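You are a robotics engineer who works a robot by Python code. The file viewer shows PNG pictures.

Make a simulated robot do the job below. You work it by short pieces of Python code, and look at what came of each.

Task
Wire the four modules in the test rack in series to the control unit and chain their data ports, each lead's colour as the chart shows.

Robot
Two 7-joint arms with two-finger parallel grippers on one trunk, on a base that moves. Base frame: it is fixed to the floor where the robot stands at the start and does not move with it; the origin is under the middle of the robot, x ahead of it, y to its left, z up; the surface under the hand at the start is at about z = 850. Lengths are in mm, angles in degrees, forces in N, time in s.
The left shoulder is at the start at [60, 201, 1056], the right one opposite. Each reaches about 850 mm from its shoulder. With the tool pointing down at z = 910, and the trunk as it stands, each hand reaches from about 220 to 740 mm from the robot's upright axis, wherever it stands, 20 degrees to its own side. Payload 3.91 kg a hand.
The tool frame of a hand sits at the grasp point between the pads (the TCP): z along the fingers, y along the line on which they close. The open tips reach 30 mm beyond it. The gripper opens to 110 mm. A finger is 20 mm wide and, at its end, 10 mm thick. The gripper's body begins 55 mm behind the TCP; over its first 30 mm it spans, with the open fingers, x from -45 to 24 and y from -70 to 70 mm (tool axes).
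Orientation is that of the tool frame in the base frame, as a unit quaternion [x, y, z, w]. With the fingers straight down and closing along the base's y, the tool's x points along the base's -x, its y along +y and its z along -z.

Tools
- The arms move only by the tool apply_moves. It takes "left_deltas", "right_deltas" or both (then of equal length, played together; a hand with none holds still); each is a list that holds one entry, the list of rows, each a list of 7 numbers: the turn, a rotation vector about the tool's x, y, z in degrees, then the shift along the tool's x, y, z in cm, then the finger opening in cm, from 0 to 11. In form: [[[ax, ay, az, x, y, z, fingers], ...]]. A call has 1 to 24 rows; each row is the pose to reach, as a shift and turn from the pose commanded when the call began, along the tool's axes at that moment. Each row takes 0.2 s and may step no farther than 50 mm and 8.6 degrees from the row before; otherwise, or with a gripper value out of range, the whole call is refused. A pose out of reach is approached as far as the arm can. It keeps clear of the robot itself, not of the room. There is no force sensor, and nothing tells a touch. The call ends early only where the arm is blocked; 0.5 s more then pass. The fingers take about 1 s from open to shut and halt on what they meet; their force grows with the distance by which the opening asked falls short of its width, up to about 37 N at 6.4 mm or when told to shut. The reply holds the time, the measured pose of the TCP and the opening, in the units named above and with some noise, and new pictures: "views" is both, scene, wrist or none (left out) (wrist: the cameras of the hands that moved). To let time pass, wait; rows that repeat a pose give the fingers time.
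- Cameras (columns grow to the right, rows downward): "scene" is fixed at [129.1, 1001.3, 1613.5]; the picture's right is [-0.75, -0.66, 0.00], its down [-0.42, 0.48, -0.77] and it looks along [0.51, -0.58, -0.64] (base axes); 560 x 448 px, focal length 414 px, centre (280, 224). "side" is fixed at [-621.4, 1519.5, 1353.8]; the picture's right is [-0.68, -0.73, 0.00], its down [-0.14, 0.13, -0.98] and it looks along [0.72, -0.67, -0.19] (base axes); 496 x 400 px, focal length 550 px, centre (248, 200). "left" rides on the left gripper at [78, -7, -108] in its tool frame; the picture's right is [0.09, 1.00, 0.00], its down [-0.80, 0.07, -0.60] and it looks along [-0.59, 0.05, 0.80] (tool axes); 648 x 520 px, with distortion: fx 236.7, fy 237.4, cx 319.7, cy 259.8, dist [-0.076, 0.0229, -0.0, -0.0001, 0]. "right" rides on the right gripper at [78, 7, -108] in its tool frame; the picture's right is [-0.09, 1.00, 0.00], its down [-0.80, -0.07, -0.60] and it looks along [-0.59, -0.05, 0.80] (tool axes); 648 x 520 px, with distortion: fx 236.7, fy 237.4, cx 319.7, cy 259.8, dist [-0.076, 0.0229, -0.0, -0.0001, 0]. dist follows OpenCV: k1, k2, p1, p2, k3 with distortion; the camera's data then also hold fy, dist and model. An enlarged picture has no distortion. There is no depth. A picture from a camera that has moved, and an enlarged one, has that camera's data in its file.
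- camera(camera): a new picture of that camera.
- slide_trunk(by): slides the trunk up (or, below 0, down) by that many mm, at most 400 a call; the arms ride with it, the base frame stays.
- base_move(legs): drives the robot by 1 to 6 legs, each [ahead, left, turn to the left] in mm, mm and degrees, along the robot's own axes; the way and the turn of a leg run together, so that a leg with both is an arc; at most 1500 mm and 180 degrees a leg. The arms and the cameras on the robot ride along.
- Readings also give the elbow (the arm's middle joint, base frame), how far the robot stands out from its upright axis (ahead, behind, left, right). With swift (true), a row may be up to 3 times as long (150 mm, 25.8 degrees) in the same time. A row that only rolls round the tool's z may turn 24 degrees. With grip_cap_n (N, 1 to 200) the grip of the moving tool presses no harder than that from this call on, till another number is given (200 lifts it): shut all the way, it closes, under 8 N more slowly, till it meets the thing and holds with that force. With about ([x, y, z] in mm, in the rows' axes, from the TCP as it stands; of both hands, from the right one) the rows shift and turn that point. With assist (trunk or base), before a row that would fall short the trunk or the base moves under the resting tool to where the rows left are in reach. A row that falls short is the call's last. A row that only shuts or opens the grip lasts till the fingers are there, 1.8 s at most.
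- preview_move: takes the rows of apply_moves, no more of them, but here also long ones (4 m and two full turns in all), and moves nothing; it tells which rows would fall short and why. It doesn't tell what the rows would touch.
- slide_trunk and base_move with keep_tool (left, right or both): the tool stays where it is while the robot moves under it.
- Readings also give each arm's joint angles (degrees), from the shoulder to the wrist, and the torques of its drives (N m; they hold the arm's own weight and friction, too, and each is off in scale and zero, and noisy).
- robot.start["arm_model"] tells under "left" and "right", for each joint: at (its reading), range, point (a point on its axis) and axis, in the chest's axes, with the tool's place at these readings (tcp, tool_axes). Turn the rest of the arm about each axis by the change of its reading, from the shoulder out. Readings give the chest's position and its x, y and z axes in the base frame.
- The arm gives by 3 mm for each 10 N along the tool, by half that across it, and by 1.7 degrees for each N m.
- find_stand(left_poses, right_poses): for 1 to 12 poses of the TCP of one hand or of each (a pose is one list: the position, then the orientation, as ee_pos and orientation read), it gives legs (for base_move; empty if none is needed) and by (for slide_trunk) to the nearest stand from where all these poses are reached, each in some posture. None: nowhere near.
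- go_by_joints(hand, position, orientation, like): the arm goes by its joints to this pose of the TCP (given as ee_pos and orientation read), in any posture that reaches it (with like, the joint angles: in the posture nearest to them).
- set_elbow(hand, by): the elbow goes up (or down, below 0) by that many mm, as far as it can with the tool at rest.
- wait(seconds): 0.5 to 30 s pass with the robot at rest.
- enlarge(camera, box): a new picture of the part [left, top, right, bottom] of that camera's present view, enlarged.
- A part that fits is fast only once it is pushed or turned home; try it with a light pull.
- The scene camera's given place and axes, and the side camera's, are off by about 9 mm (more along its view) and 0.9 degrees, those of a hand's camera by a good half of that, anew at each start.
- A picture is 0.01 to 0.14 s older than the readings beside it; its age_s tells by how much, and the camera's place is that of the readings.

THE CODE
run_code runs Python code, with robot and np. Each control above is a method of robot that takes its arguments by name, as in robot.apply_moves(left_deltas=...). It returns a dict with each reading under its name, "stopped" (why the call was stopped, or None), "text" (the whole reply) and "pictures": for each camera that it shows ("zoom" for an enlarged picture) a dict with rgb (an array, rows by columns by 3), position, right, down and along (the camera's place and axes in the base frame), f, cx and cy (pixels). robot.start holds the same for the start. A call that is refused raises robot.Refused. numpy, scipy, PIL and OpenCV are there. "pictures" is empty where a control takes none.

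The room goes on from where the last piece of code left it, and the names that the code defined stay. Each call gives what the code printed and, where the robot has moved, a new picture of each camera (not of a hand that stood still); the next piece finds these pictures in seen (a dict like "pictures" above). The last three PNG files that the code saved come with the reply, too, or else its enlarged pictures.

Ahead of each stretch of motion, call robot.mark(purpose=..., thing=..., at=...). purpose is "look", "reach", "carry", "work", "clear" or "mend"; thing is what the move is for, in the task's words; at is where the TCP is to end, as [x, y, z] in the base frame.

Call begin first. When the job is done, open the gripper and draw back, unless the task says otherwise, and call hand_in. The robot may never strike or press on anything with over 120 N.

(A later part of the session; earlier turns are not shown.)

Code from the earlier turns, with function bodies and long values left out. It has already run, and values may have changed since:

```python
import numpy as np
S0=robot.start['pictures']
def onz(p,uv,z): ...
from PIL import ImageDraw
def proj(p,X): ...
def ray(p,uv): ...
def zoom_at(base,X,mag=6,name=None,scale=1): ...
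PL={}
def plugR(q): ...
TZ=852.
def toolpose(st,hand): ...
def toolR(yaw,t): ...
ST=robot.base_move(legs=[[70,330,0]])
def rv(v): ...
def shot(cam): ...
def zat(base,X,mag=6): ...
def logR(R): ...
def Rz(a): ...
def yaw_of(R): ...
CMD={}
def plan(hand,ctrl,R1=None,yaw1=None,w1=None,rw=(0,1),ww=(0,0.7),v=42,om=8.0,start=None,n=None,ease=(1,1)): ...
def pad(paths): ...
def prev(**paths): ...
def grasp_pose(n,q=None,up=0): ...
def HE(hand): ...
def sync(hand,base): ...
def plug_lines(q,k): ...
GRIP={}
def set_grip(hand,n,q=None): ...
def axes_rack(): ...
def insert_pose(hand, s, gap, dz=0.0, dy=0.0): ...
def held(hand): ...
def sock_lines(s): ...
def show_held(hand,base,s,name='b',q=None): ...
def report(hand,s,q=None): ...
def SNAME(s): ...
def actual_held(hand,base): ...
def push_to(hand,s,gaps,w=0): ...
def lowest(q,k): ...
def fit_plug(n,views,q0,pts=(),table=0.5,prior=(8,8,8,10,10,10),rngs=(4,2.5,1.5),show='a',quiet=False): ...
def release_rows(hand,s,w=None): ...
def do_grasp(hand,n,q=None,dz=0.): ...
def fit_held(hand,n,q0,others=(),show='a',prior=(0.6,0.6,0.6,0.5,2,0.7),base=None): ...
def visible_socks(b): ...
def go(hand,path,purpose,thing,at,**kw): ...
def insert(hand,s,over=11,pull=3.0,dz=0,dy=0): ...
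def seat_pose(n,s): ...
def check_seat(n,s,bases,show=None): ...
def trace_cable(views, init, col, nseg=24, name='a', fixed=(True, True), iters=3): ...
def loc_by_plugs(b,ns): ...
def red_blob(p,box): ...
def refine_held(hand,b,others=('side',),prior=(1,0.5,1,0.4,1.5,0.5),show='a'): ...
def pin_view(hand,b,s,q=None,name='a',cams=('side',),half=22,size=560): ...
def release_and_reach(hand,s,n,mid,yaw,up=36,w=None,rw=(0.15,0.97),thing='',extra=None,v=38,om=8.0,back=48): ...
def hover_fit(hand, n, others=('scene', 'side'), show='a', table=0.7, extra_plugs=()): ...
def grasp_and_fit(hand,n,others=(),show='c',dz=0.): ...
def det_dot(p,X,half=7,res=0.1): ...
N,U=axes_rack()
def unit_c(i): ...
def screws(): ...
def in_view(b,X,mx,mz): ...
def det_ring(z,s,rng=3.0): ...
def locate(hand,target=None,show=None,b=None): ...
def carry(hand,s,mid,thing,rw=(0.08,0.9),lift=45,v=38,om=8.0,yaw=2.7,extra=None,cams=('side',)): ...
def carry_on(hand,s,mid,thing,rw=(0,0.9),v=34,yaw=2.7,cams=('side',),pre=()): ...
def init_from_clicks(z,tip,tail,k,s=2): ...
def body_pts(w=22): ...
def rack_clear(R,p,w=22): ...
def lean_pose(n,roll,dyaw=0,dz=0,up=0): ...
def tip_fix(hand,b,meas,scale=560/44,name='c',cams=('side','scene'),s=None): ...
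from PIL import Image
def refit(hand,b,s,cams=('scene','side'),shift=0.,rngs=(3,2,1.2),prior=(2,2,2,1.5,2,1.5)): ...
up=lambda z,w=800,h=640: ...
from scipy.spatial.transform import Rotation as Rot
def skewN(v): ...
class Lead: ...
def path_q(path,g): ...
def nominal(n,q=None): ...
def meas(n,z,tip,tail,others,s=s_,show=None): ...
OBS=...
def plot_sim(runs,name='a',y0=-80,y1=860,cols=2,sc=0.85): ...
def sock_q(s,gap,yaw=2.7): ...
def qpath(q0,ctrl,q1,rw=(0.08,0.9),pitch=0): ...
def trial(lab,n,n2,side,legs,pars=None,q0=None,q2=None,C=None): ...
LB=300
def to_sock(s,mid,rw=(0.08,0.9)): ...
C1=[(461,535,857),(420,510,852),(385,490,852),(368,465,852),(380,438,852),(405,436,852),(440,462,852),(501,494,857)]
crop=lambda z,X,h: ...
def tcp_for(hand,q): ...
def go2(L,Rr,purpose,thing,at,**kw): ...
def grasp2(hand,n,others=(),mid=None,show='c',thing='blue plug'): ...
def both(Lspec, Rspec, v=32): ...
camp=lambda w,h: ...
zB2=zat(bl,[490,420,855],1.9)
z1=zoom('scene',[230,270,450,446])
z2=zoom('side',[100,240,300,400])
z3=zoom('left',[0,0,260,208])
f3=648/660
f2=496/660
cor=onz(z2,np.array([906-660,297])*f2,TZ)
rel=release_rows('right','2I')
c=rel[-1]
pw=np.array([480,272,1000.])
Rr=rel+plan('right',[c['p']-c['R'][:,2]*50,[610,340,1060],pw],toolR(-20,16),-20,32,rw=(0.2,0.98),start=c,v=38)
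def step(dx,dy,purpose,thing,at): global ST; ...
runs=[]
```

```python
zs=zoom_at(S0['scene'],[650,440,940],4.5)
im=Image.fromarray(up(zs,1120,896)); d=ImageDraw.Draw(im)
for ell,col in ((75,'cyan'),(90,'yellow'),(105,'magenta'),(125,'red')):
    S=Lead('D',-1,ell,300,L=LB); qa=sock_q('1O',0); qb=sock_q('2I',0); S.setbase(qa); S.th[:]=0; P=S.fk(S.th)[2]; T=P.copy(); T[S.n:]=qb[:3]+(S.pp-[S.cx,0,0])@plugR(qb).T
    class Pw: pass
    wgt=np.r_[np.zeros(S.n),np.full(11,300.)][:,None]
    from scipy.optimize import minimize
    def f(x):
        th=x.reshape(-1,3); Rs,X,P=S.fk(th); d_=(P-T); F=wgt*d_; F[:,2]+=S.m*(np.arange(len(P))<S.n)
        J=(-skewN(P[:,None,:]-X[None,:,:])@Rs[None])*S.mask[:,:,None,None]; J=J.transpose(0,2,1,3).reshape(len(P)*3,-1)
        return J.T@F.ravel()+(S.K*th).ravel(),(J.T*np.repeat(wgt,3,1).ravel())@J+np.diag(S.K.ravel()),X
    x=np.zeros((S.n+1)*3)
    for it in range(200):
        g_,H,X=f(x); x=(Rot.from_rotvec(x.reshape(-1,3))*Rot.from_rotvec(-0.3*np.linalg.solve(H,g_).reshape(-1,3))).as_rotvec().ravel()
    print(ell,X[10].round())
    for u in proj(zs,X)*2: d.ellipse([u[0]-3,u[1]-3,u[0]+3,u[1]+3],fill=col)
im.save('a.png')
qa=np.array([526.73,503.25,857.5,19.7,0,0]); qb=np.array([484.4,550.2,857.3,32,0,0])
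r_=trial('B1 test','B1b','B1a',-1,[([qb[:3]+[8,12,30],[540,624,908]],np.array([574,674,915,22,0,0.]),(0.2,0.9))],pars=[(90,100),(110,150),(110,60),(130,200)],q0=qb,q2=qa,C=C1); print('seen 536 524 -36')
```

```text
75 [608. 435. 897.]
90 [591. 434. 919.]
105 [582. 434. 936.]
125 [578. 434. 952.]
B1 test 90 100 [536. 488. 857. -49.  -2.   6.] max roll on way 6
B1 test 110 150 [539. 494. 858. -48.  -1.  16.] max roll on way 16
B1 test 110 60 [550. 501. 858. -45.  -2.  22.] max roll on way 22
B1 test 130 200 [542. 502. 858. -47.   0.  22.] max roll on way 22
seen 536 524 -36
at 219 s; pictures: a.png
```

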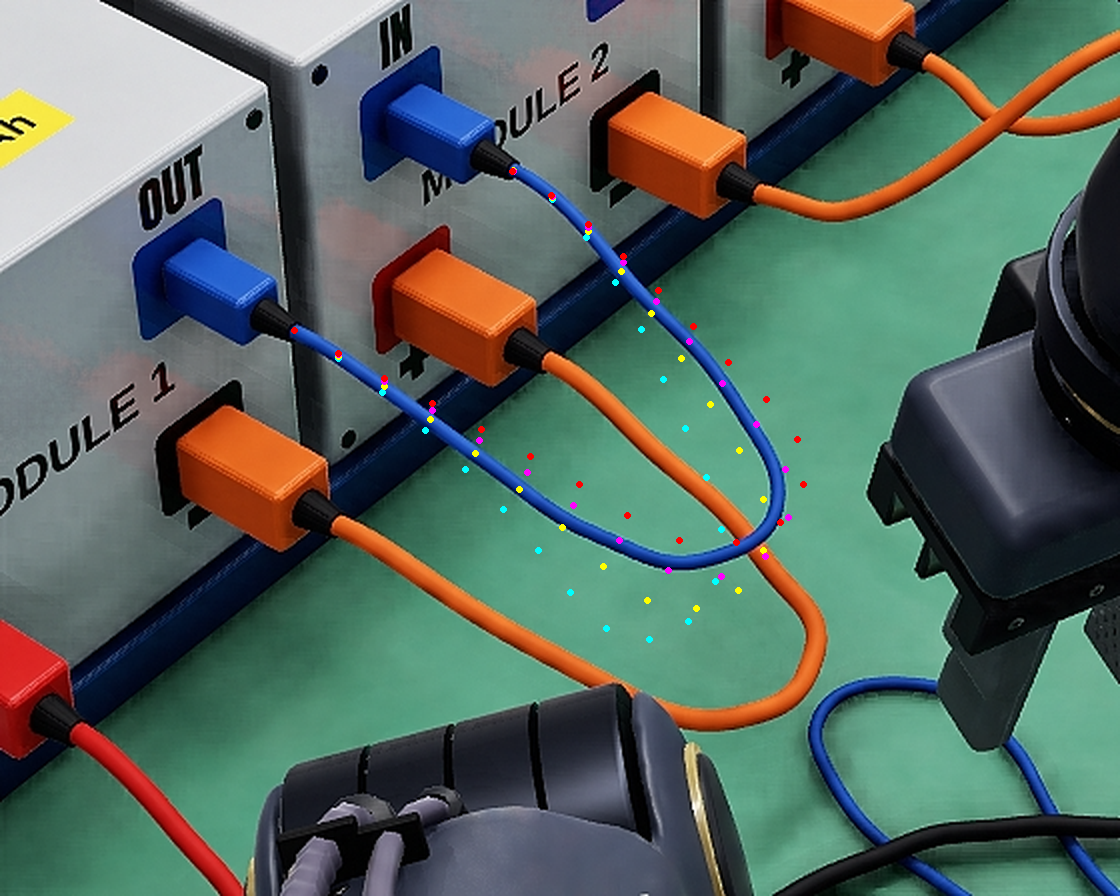

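```python
LB=288; PARS=[(105,220),(105,120),(95,320)]
def hand_balls(h):
    B=[(*HE(h)[1],27)]+[(x,0,-122,15) for x in (35,55)]
    B+=[(x,y,z,14) for x in(-31,-10,10) for y in(-45,-22,0,22,45) for z in(-69,-92,-115)]+[(0,0,z,46) for z in(-150,-180,-205,-235)]+[(0,y,z,12) for y in(-18,18) for z in(20,0,-20,-40)]
    return np.array(B,float)
def hands_clear(Rl,pl,Rr,pr):
    A=hand_balls('left'); B_=hand_balls('right'); a=pl+A[:,:3]@Rl.T; b_=pr+B_[:,:3]@Rr.T
    return round(float((np.linalg.norm(a[:,None]-b_[None],axis=2)-A[:,3][:,None]-B_[:,3][None]).min()))
def gp(q):
    q=np.array(q,float).copy(); q[4:]=0; return grasp_pose('B1a',q)
print('last time',hands_clear(*gp([574,674,915,22,0,0]),*gp([536,524,857,-31,0,0])))
runs=[]
for lab,mid,q1,rw in (('a',[[420,630,878],[462,680,884],[475,740,886]],[468,800,886,-10,0,0.],(0.0,0.98)),
                      ('b',[[420,630,878],[455,680,884],[455,745,886]],[435,810,886,0,0,0.],(0.0,0.98)),
                      ('c',[[420,630,878],[450,680,884],[445,750,886]],[410,820,886,15,0,0.],(0.0,0.98)),
                      ('d',[[422,630,878],[475,680,884],[500,745,886]],[500,815,886,-10,0,0.],(0.0,0.98))):
    runs.append(trial(lab,'B4a','B4b',-1,[(mid,np.array(q1),rw)])); print('   clear',[hands_clear(*gp(q1),*gp(o[-1][2])) for o in runs[-1][1]])
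plot_sim(runs,y0=300,y1=900,cols=4,sc=0.8)
```

```text
last time 5
a 105 220 [373. 641. 857. -73.  -1.   1.] max roll on way 1
a 105 120 [377. 653. 857. -70.  -2.   3.] max roll on way 3
a 95 320 [371. 636. 857. -76.  -1.   1.] max roll on way 1
   clear [13, 3, 14]
b 105 220 [375. 645. 857. -60.  -1.   1.] max roll on way 2
b 105 120 [378. 659. 857. -56.  -2.   3.] max roll on way 3
b 95 320 [373. 639. 857. -64.  -1.   1.] max roll on way 1
   clear [8, -2, 9]
c 105 220 [375. 647. 857. -50.  -1.   2.] max roll on way 2
c 105 120 [378. 661. 857. -46.  -2.   3.] max roll on way 3
c 95 320 [374. 641. 857. -55.  -1.   1.] max roll on way 1
   clear [-1, -9, 0]
d 105 220 [371. 639. 857. -86.  -1.   2.] max roll on way 2
d 105 120 [377. 651. 857. -83.  -2.   3.] max roll on way 3
d 95 320 [369. 635. 857. -88.  -1.   1.] max roll on way 1
   clear [27, 17, 30]
at 219 s; pictures: a.png
```

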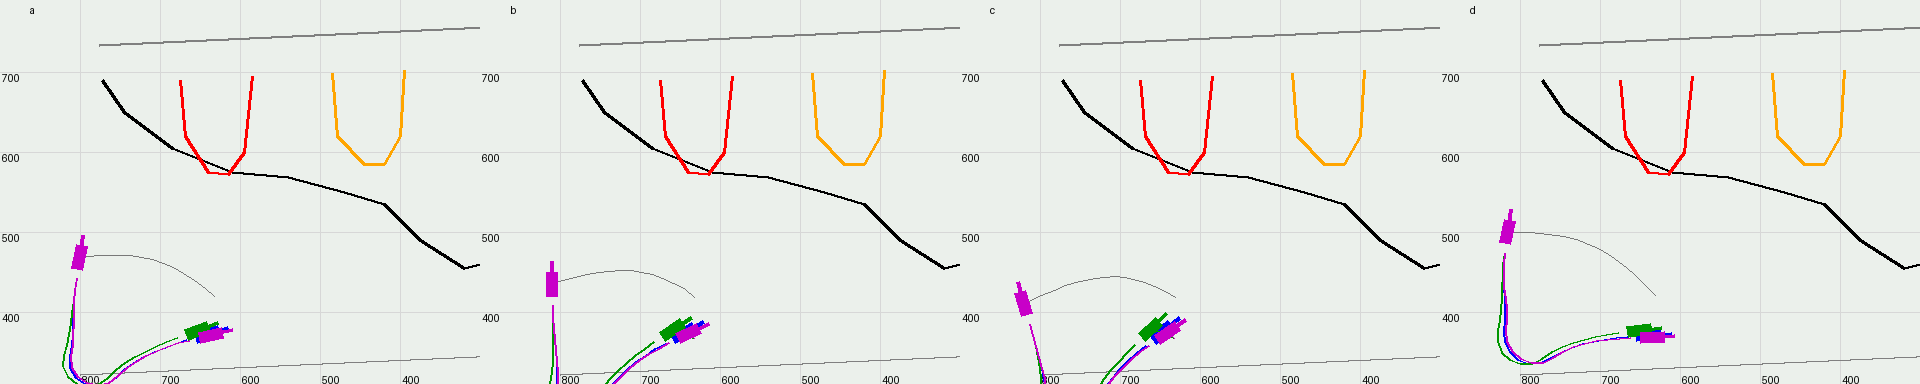

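```python
b=grasp2('left','B4a',others=('side',),thing='blue lead for the control unit DATA to module 1 IN')
q1=np.array([505,806,886,-24,0,0.]); r_=trial('e','B4a','B4b',-1,[([[422,630,878],[476,678,884],[502,740,886]],q1,(0,0.98))])
qp=r_[1][0][-1][2].copy(); qp[4:]=0; qp[2]=857.3; print('clear',hands_clear(*gp(q1),*gp(qp)))
Rl,pl=tcp_for('left',q1); c=CMD['left']['p']
L=plan('left',[c+[7,3,20],[470,686,910],[494,746,912],pl],Rl,-24,v=26,rw=(0.0,0.98))
Rg,pg=grasp_pose('B4b',qp,up=50); Rr=plan('right',[[425,545,985],[380,625,958],pg],Rg,qp[3],32,rw=(0,0.95),v=26)
Rr=[dict(CMD['right'])]*4+Rr; P_=pad({'left':L,'right':Rr}); print(len(L),len(Rr),[hands_clear(a['R'],a['p'],b_['R'],b_['p']) for a,b_ in zip(P_['left'],P_['right'])])
r=prev(left=L,right=Rr+[dict(Rr[-1],p=Rr[-1]['p']-[0,0,d_]) for d_ in(25,50)])
```

```text
{'left': 8} every row is in reach
t=221.5 left rows=8 pos=[414.7 638.4 883.3] err=[0.3  0.24 0.45] rot err=[ 0.25  0.05 -0.06] w=14.9 q=[ 29.  36.  42. 125. -47.  39. -47.] chest z=1053.8
B4a [413.69 627.23 857.1  -94.47   0.14   0.33] sd [0.11 0.36 0.29 0.41 0.68 0.61] low -0.2 [(52, 0.19), (24, 0.29)]
grip [-3.45  0.2  27.77] [0.33 0.1  0.31]
e 105 220 [372. 641. 857. -89.  -1.   2.] max roll on way 2
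e 105 120 [381. 658. 857. -84.  -2.   3.] max roll on way 3
e 95 320 [369. 635. 857. -91.  -1.   1.] max roll on way 1
clear 40
12 16 [118, 129, 140, 148, 143, 131, 118, 113, 110, 105, 94, 78, 56, 39, 32, 31]
{'left': 18, 'right': 18} every row is in reach
at 222 s; pictures: scene, left, side, c.png
```

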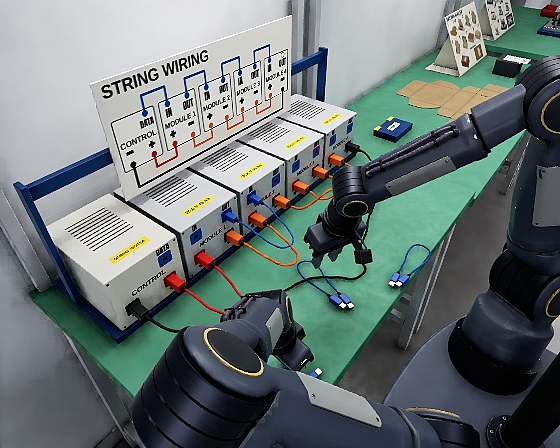

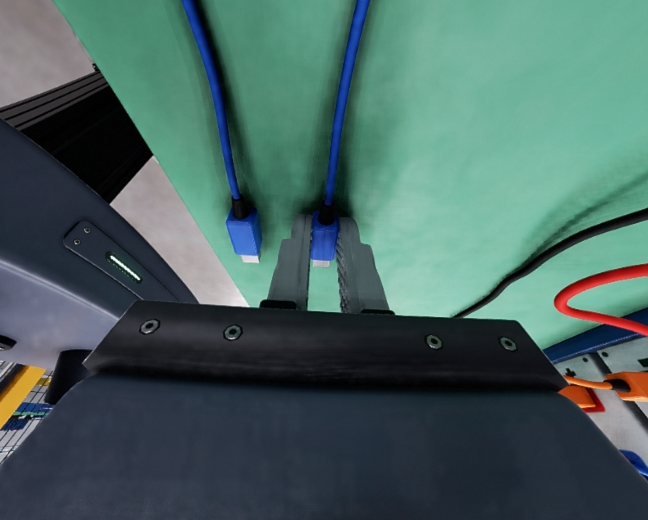

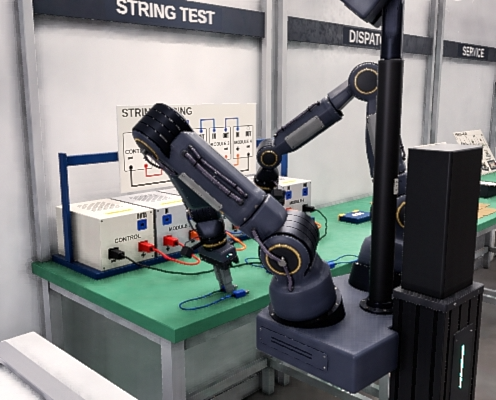

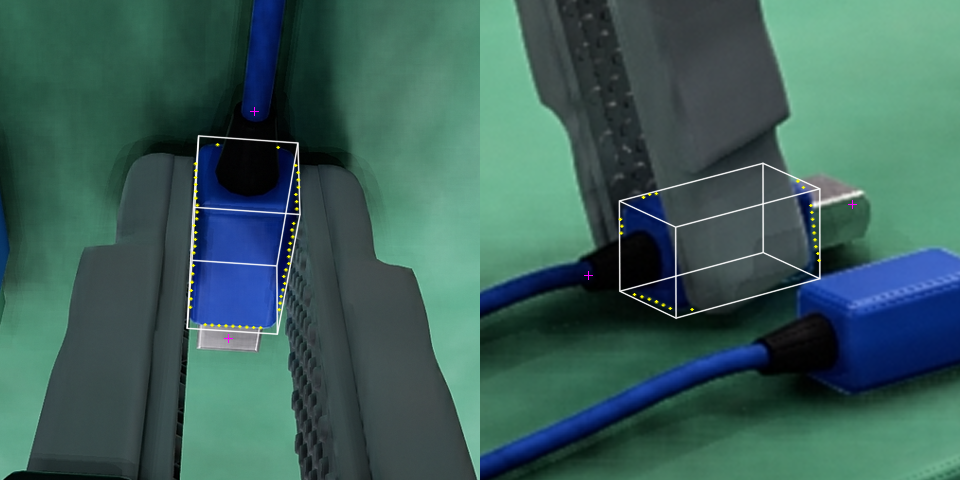

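```python
go2(L,Rr,'carry','blue lead for the control unit DATA to module 1 IN; the right hand comes to its other plug',pl)
br=shot('right'); za_=zat(br,[378,650,857],2.2); Image.fromarray(za_['rgb']).resize((1296,1040),Image.LANCZOS).save('a.png')
zs=zoom_at(S0['side'],[420,720,880],4,'c',2)
```

```text
{'left': 16, 'right': 16} every row is in reach
t=225.2 left rows=16 pos=[495.8 811.3 910.8] err=[ 0.86  0.81 -0.93] rot err=[ 0.03 -0.23 -0.34] w=14.9 q=[ 39.  22.  27. 115. -37.  32. -12.] chest z=1053.5
t=225.2 right rows=16 pos=[370.6 653.4 932.8] err=[-0.86  0.83 -0.19] rot err=[-0.02 -0.13 -0.05] w=31.9 q=[-80.  63. -35.  86.  10.  68. 136.] chest z=1053.5
at 225 s; pictures: scene, right, left, side, a.png, c.png
```

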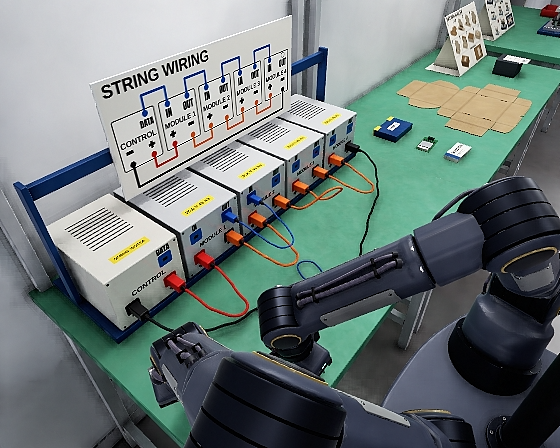

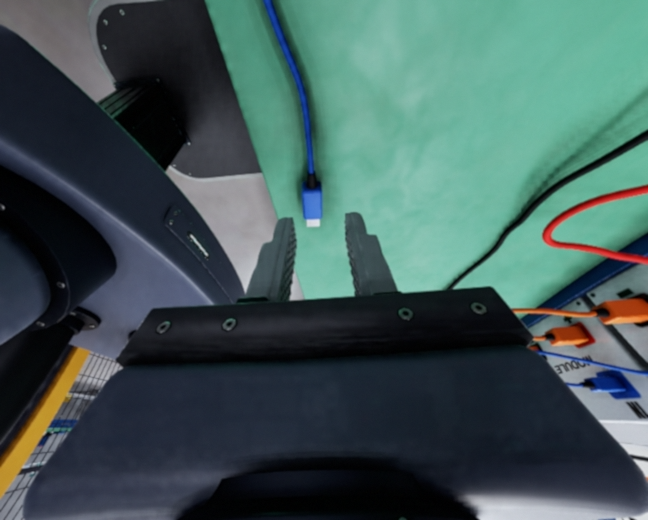

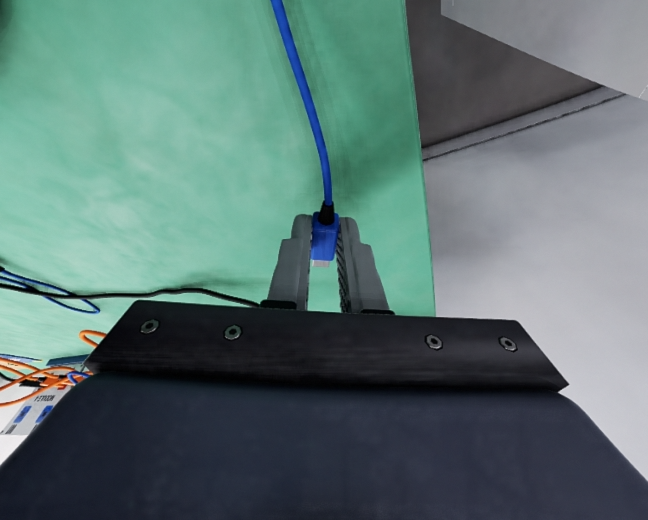

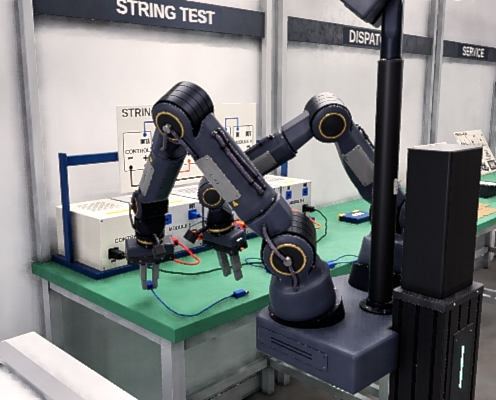

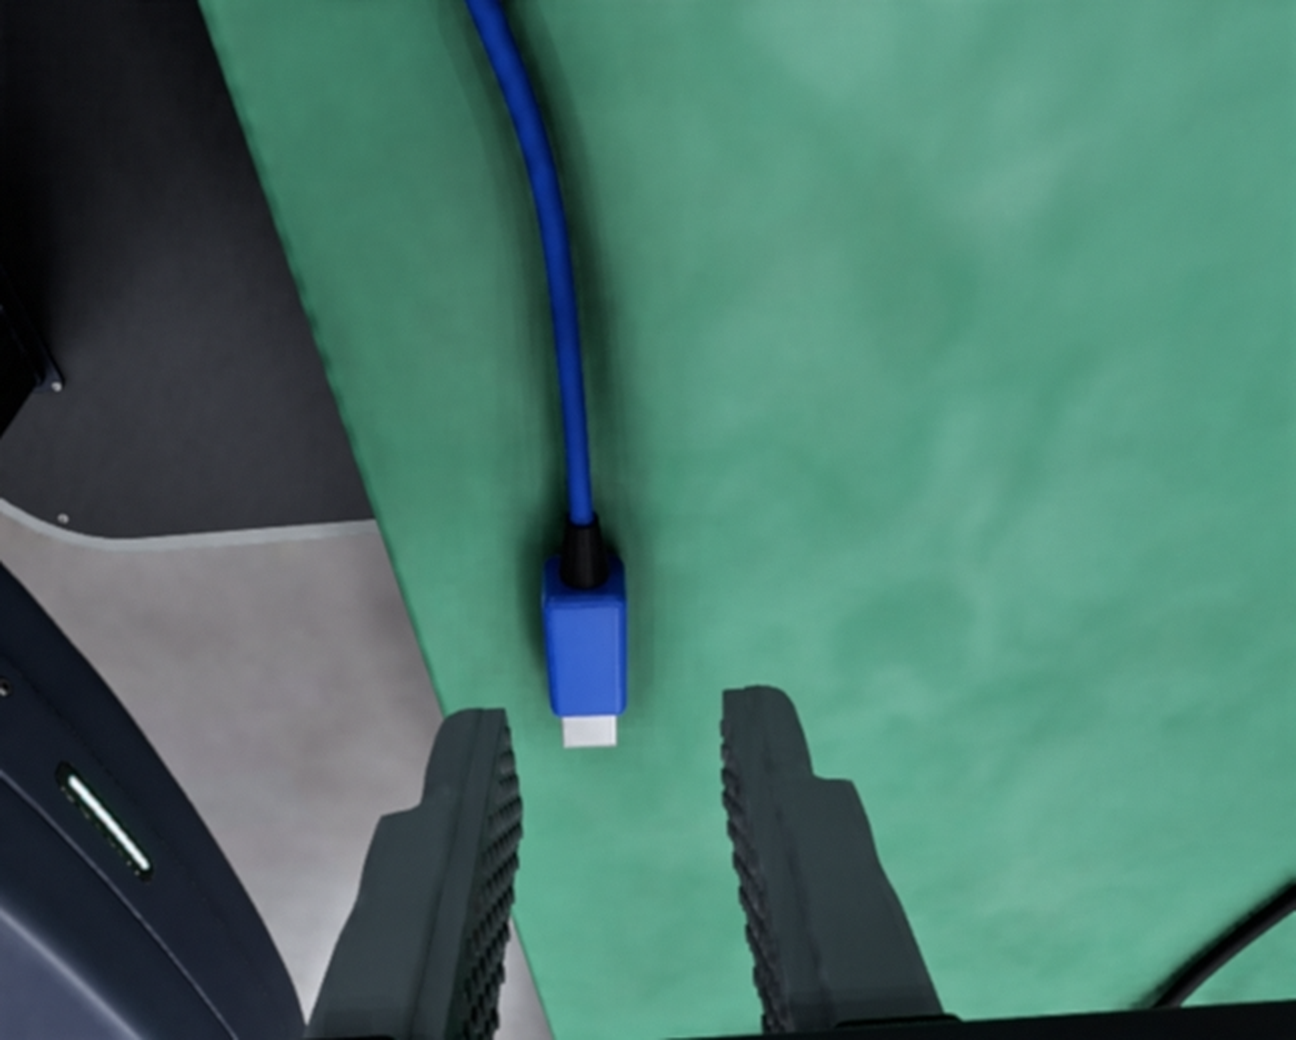

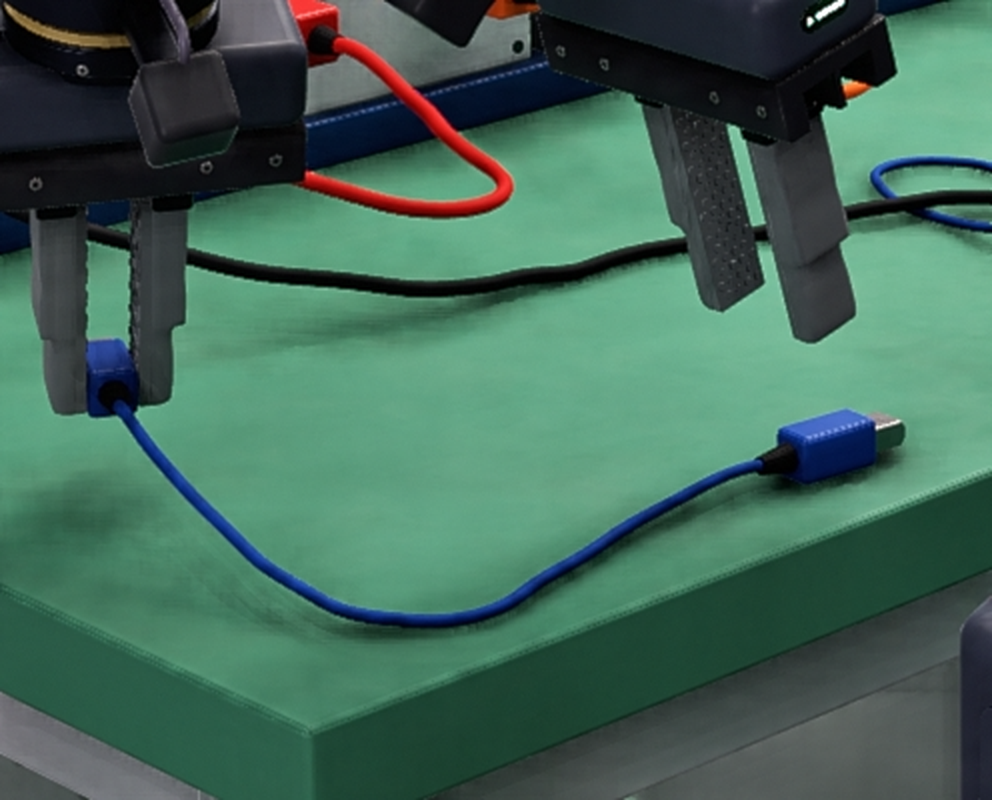

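```python
q0=init_from_clicks(za_,(590,735),(581,520),'D',s=2)
PL['B4b']=fit_plug('B4b',[zat(br,q0[:3],4),zoom_at(S0['side'],q0[:3],6)],q0,prior=(4,4,1,4,3,3),rngs=(4,2.5,1.2),show=None)
b=hover_fit('right','B4b',others=('side',))
print('clear',hands_clear(CMD['left']['R'],CMD['left']['p'],*grasp_pose('B4b')))
assert np.linalg.norm(PL['B4b'][:2]-q0[:2])<5
b=grasp2('right','B4b',others=('side',),thing='other plug of the blue lead')
```

```text
length 53.3
B4b [365.16 629.12 857.45 -93.27  -0.05  -0.46] sd [0.14 0.28 0.17 0.63 1.13 1.33] low 0.1 [(57, 0.08), (36, 0.09)]
B4b [365.84 631.78 857.2  -92.84  -0.14  -1.48] sd [1.25 1.14 0.62 2.46 1.16 2.04] low -0.2 [(58, 0.04)]
sync right [0.24 1.28 0.2 ] [ 0.05 -0.1  -0.  ]
B4b [365.86 631.65 857.17 -93.09  -0.12  -0.84] sd [0.69 0.66 0.36 0.61 0.9  1.31] low -0.2 hand edges 57 0.06
clear 42
{'right': 7} every row is in reach
t=227.4 right rows=7 pos=[365.7 642.8 882.1] err=[-0.76  0.01 -0.74] rot err=[-0.14  0.05 -0.03] w=14.8 q=[-79.  67. -34.  90.  13.  61. 139.] chest z=1053.5
B4b [365.73 631.49 857.35 -93.1   -0.24   0.05] sd [0.12 0.35 0.29 0.41 0.7  0.65] low 0.0 [(53, 0.18), (21, 0.25)]
grip [-3.8  -0.12 27.64] [ 0.05 -0.12 -0.01]
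at 227 s; pictures: scene, right, side, a.png, c.png
```

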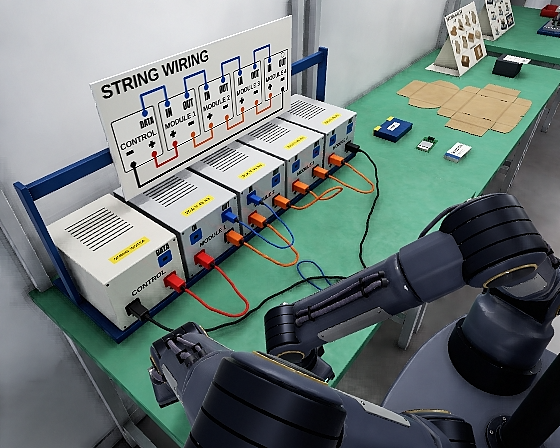

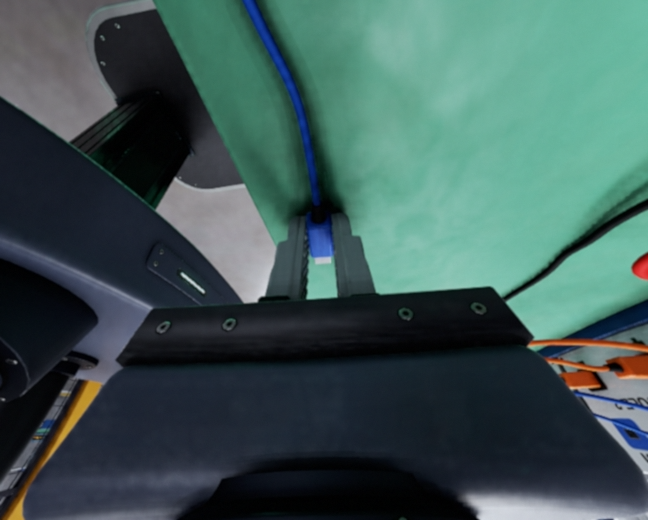

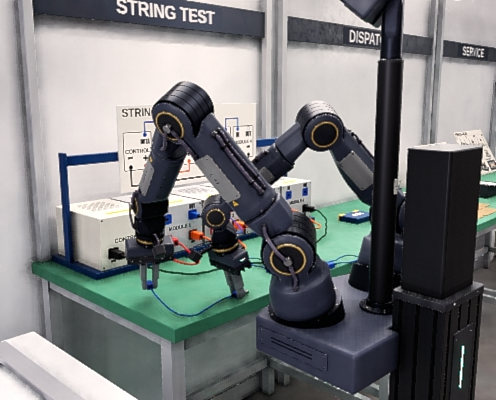

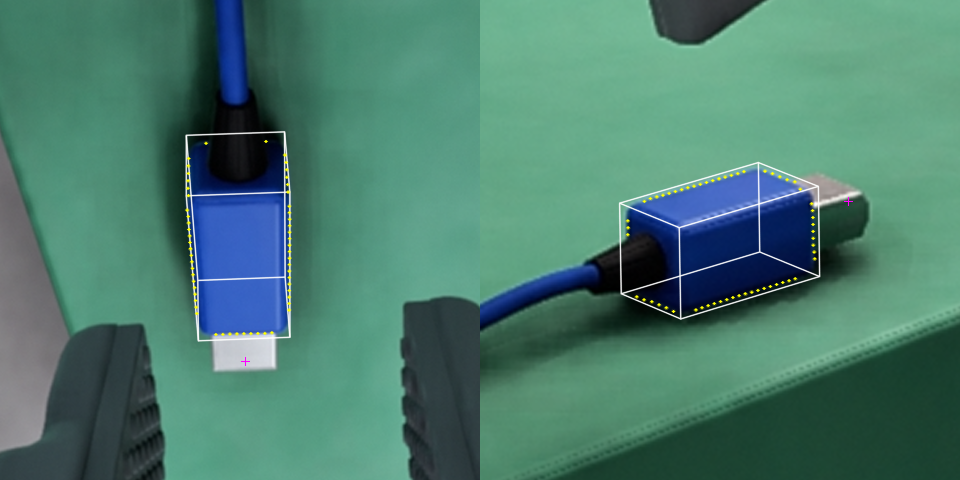

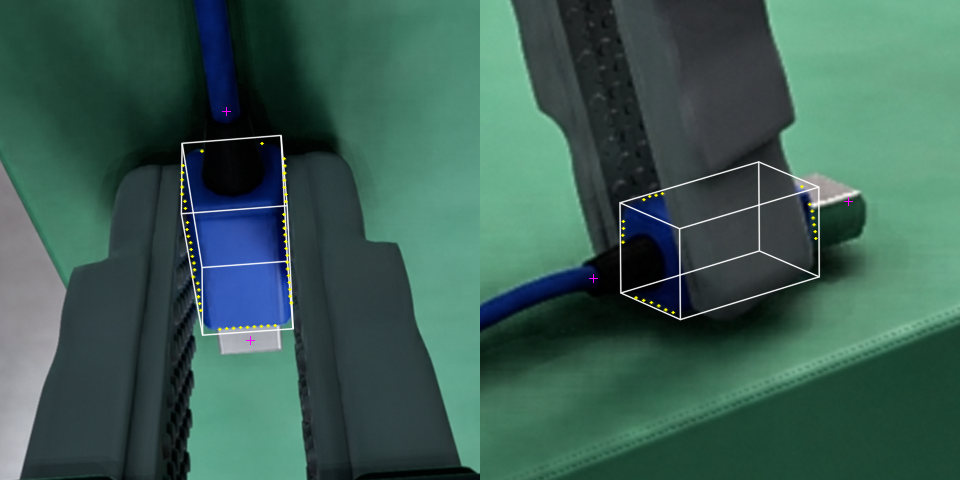

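```python
def check2(L,Rr):
    P_=pad({'left':L,'right':Rr}); tl=lambda w,h:(w['p']+w['R']@GRIP[h]['t'])-(w['R']@GRIP[h]['R'])[:,0]*28
    print('clear',[hands_clear(a['R'],a['p'],b_['R'],b_['p']) for a,b_ in zip(P_['left'],P_['right'])])
    print('tails',[int(np.linalg.norm(tl(a,'left')-tl(b_,'right'))) for a,b_ in zip(P_['left'],P_['right'])])
Ri,pi_=insert_pose('left','CD',21); Rw,pw=tcp_for('right',[660,522,990,-3,0,0]); cl=CMD['left']['p']; cr=CMD['right']['p']
L,Rr=both(dict(ctrl=[cl+[22,-22,35],[590,722,998],pi_-N*28+[0,2,2],pi_],R1=Ri,yaw1=2.7,rw=(0.2,0.9)),dict(ctrl=[cr+[10,-8,42],[450,582,985],[560,535,1012],pw],R1=Rw,yaw1=-3,rw=(0.03,0.8)),v=32)
check2(L,Rr); r=prev(left=L,right=Rr)
for a,b_ in zip(L,Rr): print(a['p'].round(),round(a['yaw']),b_['p'].round(),round(b_['yaw']))
```

```text
spacing [211, 209, 206, 203, 201, 198, 194, 191, 187, 183, 179, 174, 167, 160, 157, 156]
clear [42, 45, 53, 61, 63, 59, 58, 59, 58, 54, 48, 43, 37, 31, 31, 32]
tails [194, 193, 192, 190, 189, 187, 185, 183, 180, 178, 175, 171, 165, 158, 155, 155]
{'left': 16, 'right': 16} every row is in reach
[499. 807. 918.] -24 [372. 639. 899.] -92
[508. 799. 928.] -24 [385. 629. 921.] -86
[518. 789. 940.] -24 [399. 619. 937.] -78
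[529. 778. 951.] -24 [414. 610. 950.] -71
[541. 767. 960.] -22 [428. 601. 960.] -63
[554. 756. 969.] -19 [442. 593. 968.] -56
[567. 745. 976.] -16 [456. 585. 975.] -49
[580. 734. 983.] -13 [471. 577. 982.] -41
[594. 723. 989.] -10 [486. 569. 988.] -34
[608. 713. 994.] -6 [503. 562. 994.] -26
[623. 702. 998.] -3 [522. 554. 999.] -19
[ 639.  692. 1002.] -1 [ 544.  546. 1004.] -12
[ 655.  683. 1004.] 2 [ 573.  538. 1009.] -4
[ 672.  677. 1005.] 2 [ 611.  529. 1013.] -3
[ 685.  674. 1005.] 2 [ 637.  524. 1015.] -3
[ 691.  673. 1005.] 2 [ 649.  523. 1016.] -3
at 227 s; pictures: scene, side
```

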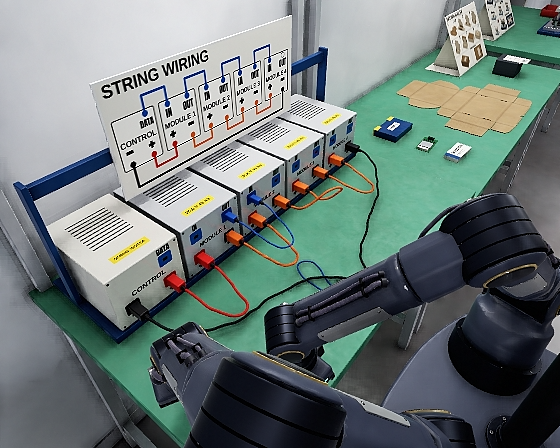

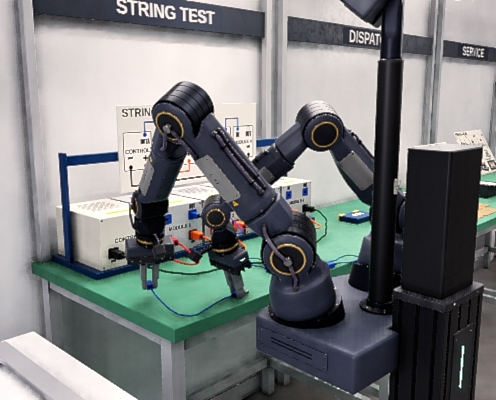

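```python
go2(L,Rr,'carry','blue lead to the control unit DATA and module 1 IN',insert_pose('left','CD',0.4)[1])
b=locate('left'); sync('left',b); report('left','CD'); q=refit('left',b,'CD',cams=('side',),rngs=(1.5,1.0),prior=(0.7,0.7,0.7,0.7,0.7,0.7))
```

```text
{'left': 16, 'right': 16} every row is in reach
t=231.1 left rows=16 pos=[ 693.3  672.5 1003.5] err=[ 2.79 -0.86 -1.27] rot err=[ 0.01  0.12 -0.14] w=14.9 q=[  0.  45.  19.  69. -42.  62.  30.] chest z=1053.3
t=231.1 right rows=16 pos=[ 649.4  521.5 1015.1] err=[ 0.6  -1.23 -0.44] rot err=[-0.1   0.13 -0.04] w=14.8 q=[-38.  51. -18.  68. -14.  59.  34.] chest z=1053.3
left69 [-0.01 -0.    0.01  0.11  0.07  0.51] sd [0.73 0.61 0.59] {'1I': 0.1, 's0Rb': 0.0, 's1Lb': 0.1}
sync left [ 0.27 -1.15  0.1 ] [ 0.08  0.02 -0.03]
tip (N,U,z) [-7.12 -1.42 -0.25] front [-20.12  -1.4   -0.24] ang [-0.07  0.05  0.08]
B4a [702.48 672.51 978.89   2.81   0.2    0.07] sd [0.33 0.15 0.24 0.58 0.6  0.65] low 121.6 [(54, 0.26), (20, 0.14)]
grip [-3.49  0.18 27.72] [0.32 0.25 0.47]
tip (N,U,z) [-7.1  -1.36 -0.26] front [-20.1   -1.38  -0.21] ang [0.09 0.2  0.07]
at 231 s; pictures: scene, right, left, side, c.png, a.png
```

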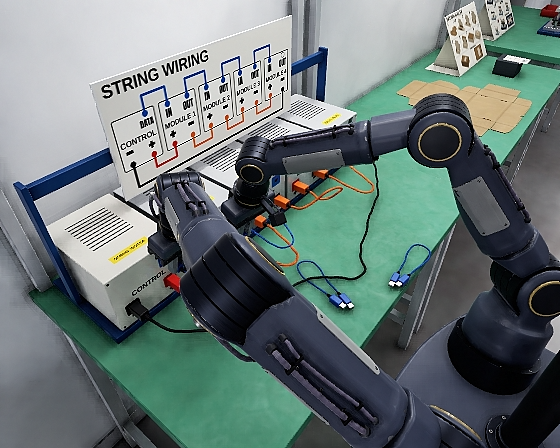

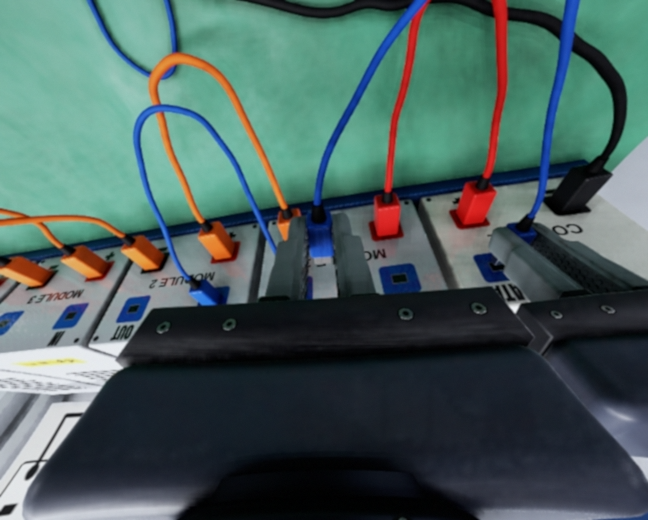

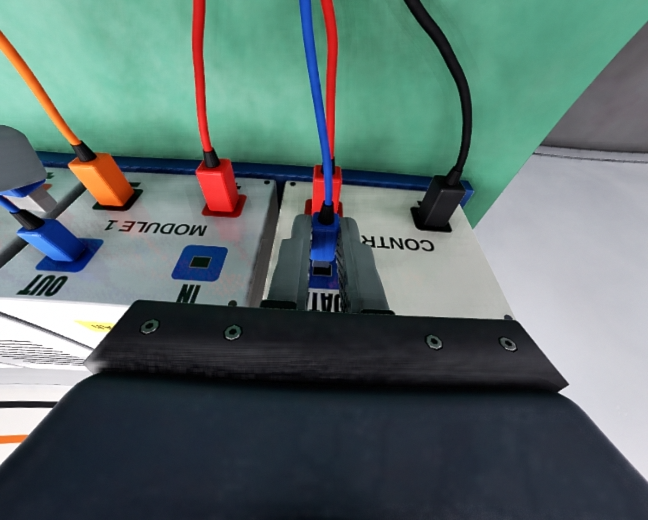

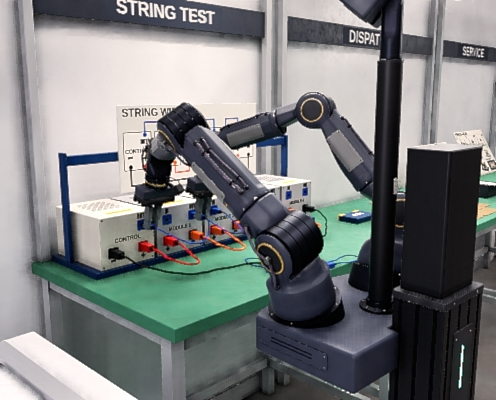

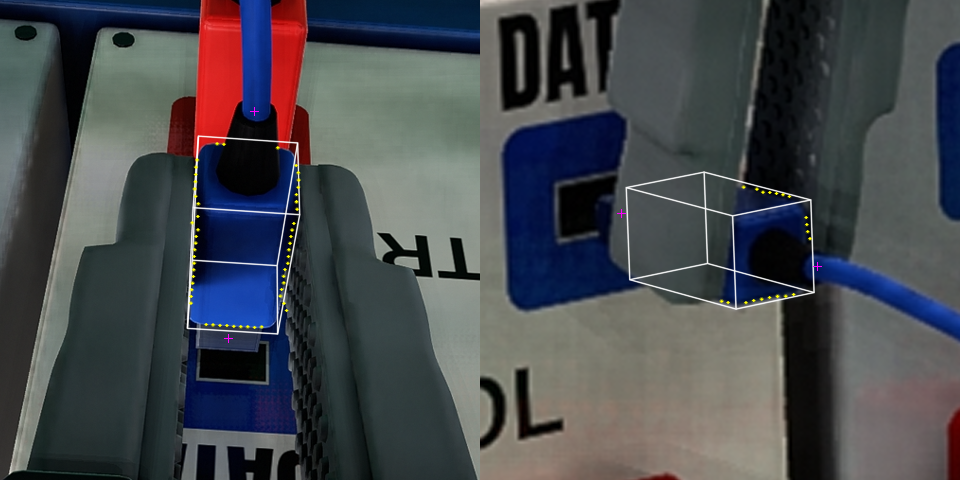

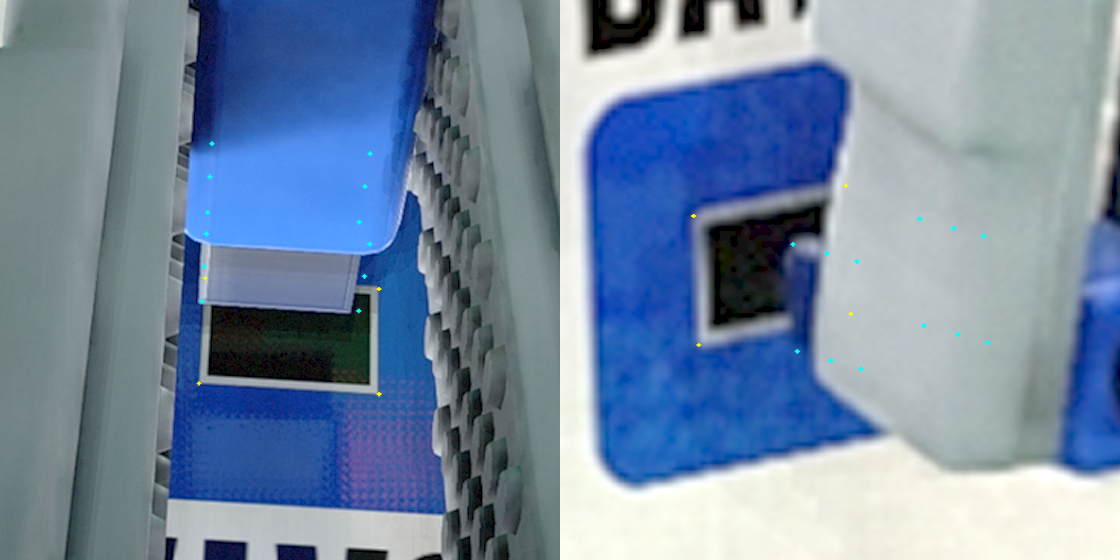

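```python
b=insert('left','CD',over=10,pull=2.5,dy=0.4,dz=-0.1)
```

```text
t=233.4 left rows=9 pos=[ 711.7  674.3 1004.8] err=[ 2.82 -0.37  0.22] rot err=[-0.1   0.04 -0.11] w=14.9 q=[  1.  48.  20.  64. -43.  64.  28.] chest z=1053.3
torque change [ 0.57 -1.11 -0.33  1.09  0.17  1.34  0.02]
left70 [ 0.02  0.03  0.03 -1.39  0.32 -0.21] sd [0.37 0.52 0.35] {'1I': 0.2, 's0Lt': 0.2, 's0Rb': 0.1, 's1Lt': 0.3, 's1Lb': 0.0}
tool vs cmd (N,U,z) [1.82 0.16 0.36] [-0.11 -0.14  0.01]
tip (N,U,z) [12.38  0.51  0.35] front [-0.62  0.51  0.32] ang [ 0.01 -0.14 -0.12]
at 233 s; pictures: scene, left, side, b.png
```

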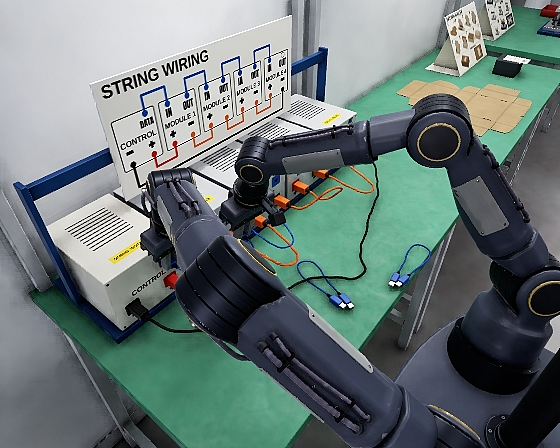

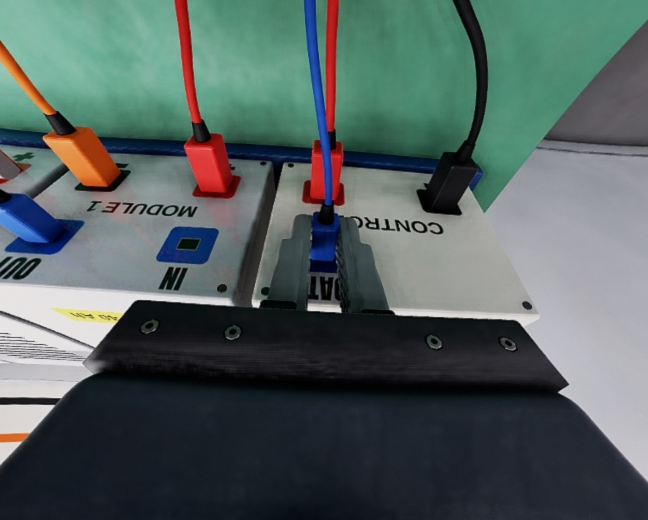

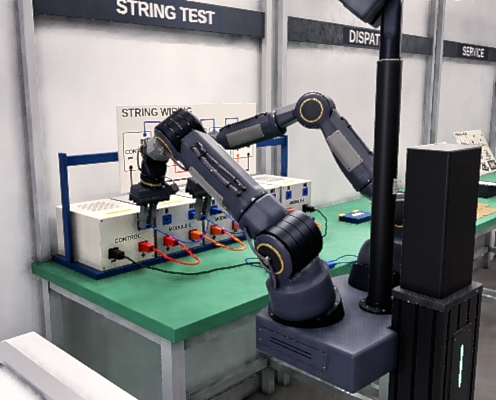

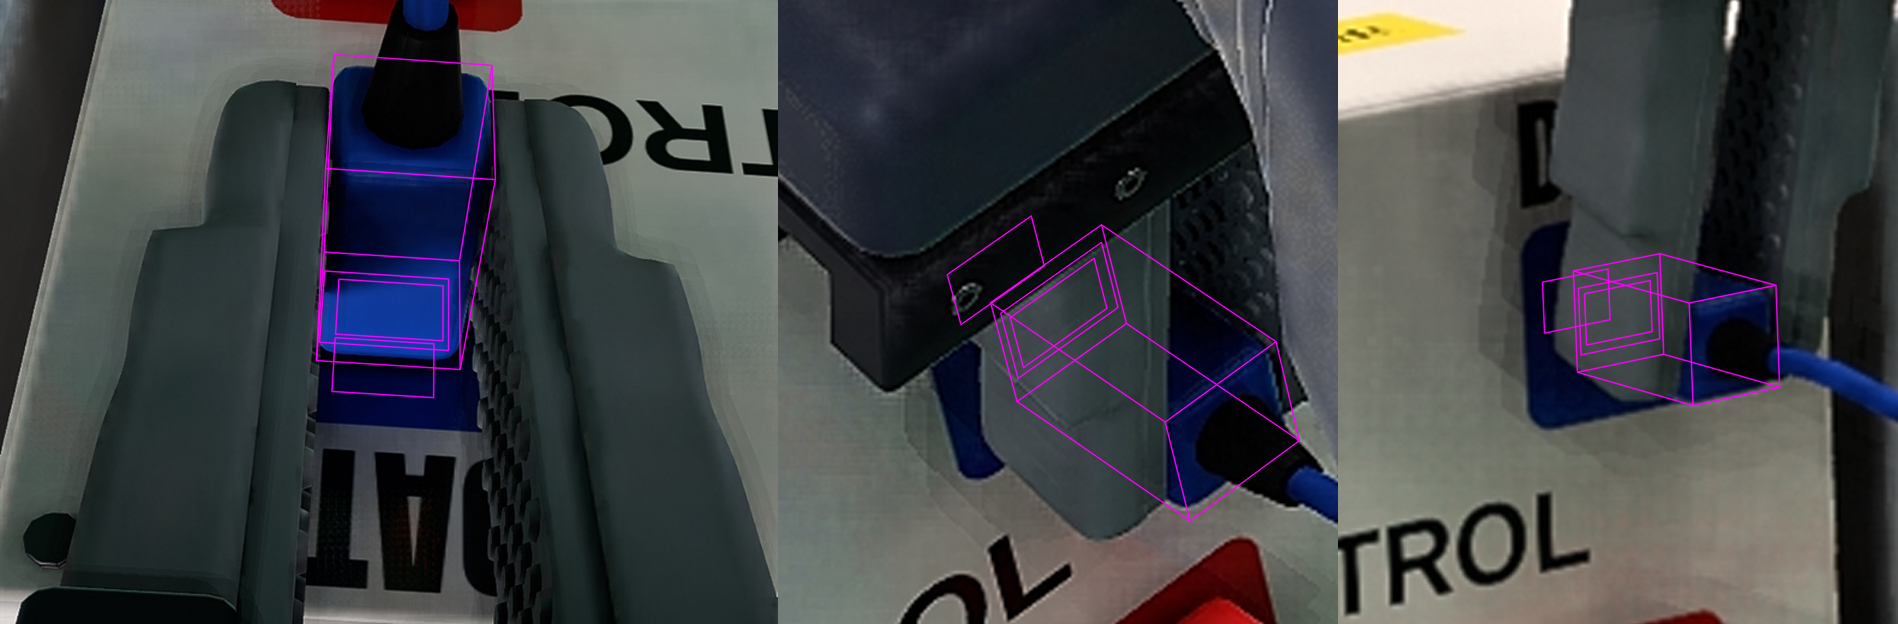

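```python
C2a=[onz(zB2,np.array(uv)/2,852.) for uv in ((480,545),(560,565),(660,592),(740,638),(830,652),(930,622),(985,560),(940,505),(850,487),(700,477),(560,472))]
Kc=[onz(zB2,np.array(uv)/2,856.) for uv in ((420,740),(440,700),(550,655),(680,595),(790,535),(870,462),(980,345),(1100,190))]
print(np.round(C2a)[:,:2].tolist()); print(np.round(Kc)[:,:2].tolist())
OBS['K']=[(690,772),(650,745),(605,685),(575,610)]+[tuple(p[:2]) for p in Kc[::-1]]+[(470,260),(540,140),(590,20),(660,-60),(720,-86)]
PARS=[(105,320),(105,200)]
qa=PL['B2a'].copy(); qa[3]-=360; qb=PL['B2b'].copy(); qb[3]-=360
qb2=qb.copy(); qb2[:3]-=plugR(qa)[:,0]*30
Q=lambda *a: np.array(list(a)+[0,0],float)
runs=[]
legsA=[([[400,434,868]],Q(335,450,872,-195),(0,1))]
runs.append(trial('pull','B2a','B2b',-1,legsA,q0=qa,q2=qb2,C=C2a))
runs.append(trial('pull+orbit','B2a','B2b',-1,legsA+[([[350,410,878],[410,385,880],[470,430,880],[490,520,884]],Q(475,625,886,10),(0,0.95))],q0=qa,q2=qb2,C=C2a))
runs.append(trial('orbit','B2a','B2b',-1,[([[415,420,868],[440,395,872],[490,420,878],[505,520,884]],Q(490,625,886,10),(0,0.95))],q0=qa,q2=qb2,C=C2a))
plot_sim(runs,y0=200,y1=800,cols=3,sc=1.0)
```

```text
[[455.0, 412.0], [476.0, 406.0], [505.0, 396.0], [533.0, 379.0], [560.0, 373.0], [582.0, 386.0], [583.0, 409.0], [563.0, 426.0], [539.0, 431.0], [504.0, 433.0], [471.0, 435.0]]
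[[444.0, 332.0], [449.0, 353.0], [479.0, 375.0], [509.0, 399.0], [529.0, 420.0], [538.0, 441.0], [546.0, 468.0], [550.0, 496.0]]
pull 105 320 [391. 482. 857. 150.  -1.   2.] max roll on way 2
pull 105 200 [382. 491. 857. 149.  -1.   2.] max roll on way 2
pull+orbit 105 320 [413. 473. 857. -56.  -1.   1.] max roll on way 2
pull+orbit 105 200 [408. 479. 857. -56.  -1.   2.] max roll on way 3
orbit 105 320 [487. 511. 857. -24.  -1.   1.] max roll on way 1
orbit 105 200 [484. 517. 857. -22.  -1.   2.] max roll on way 2
at 233 s; pictures: a.png
```

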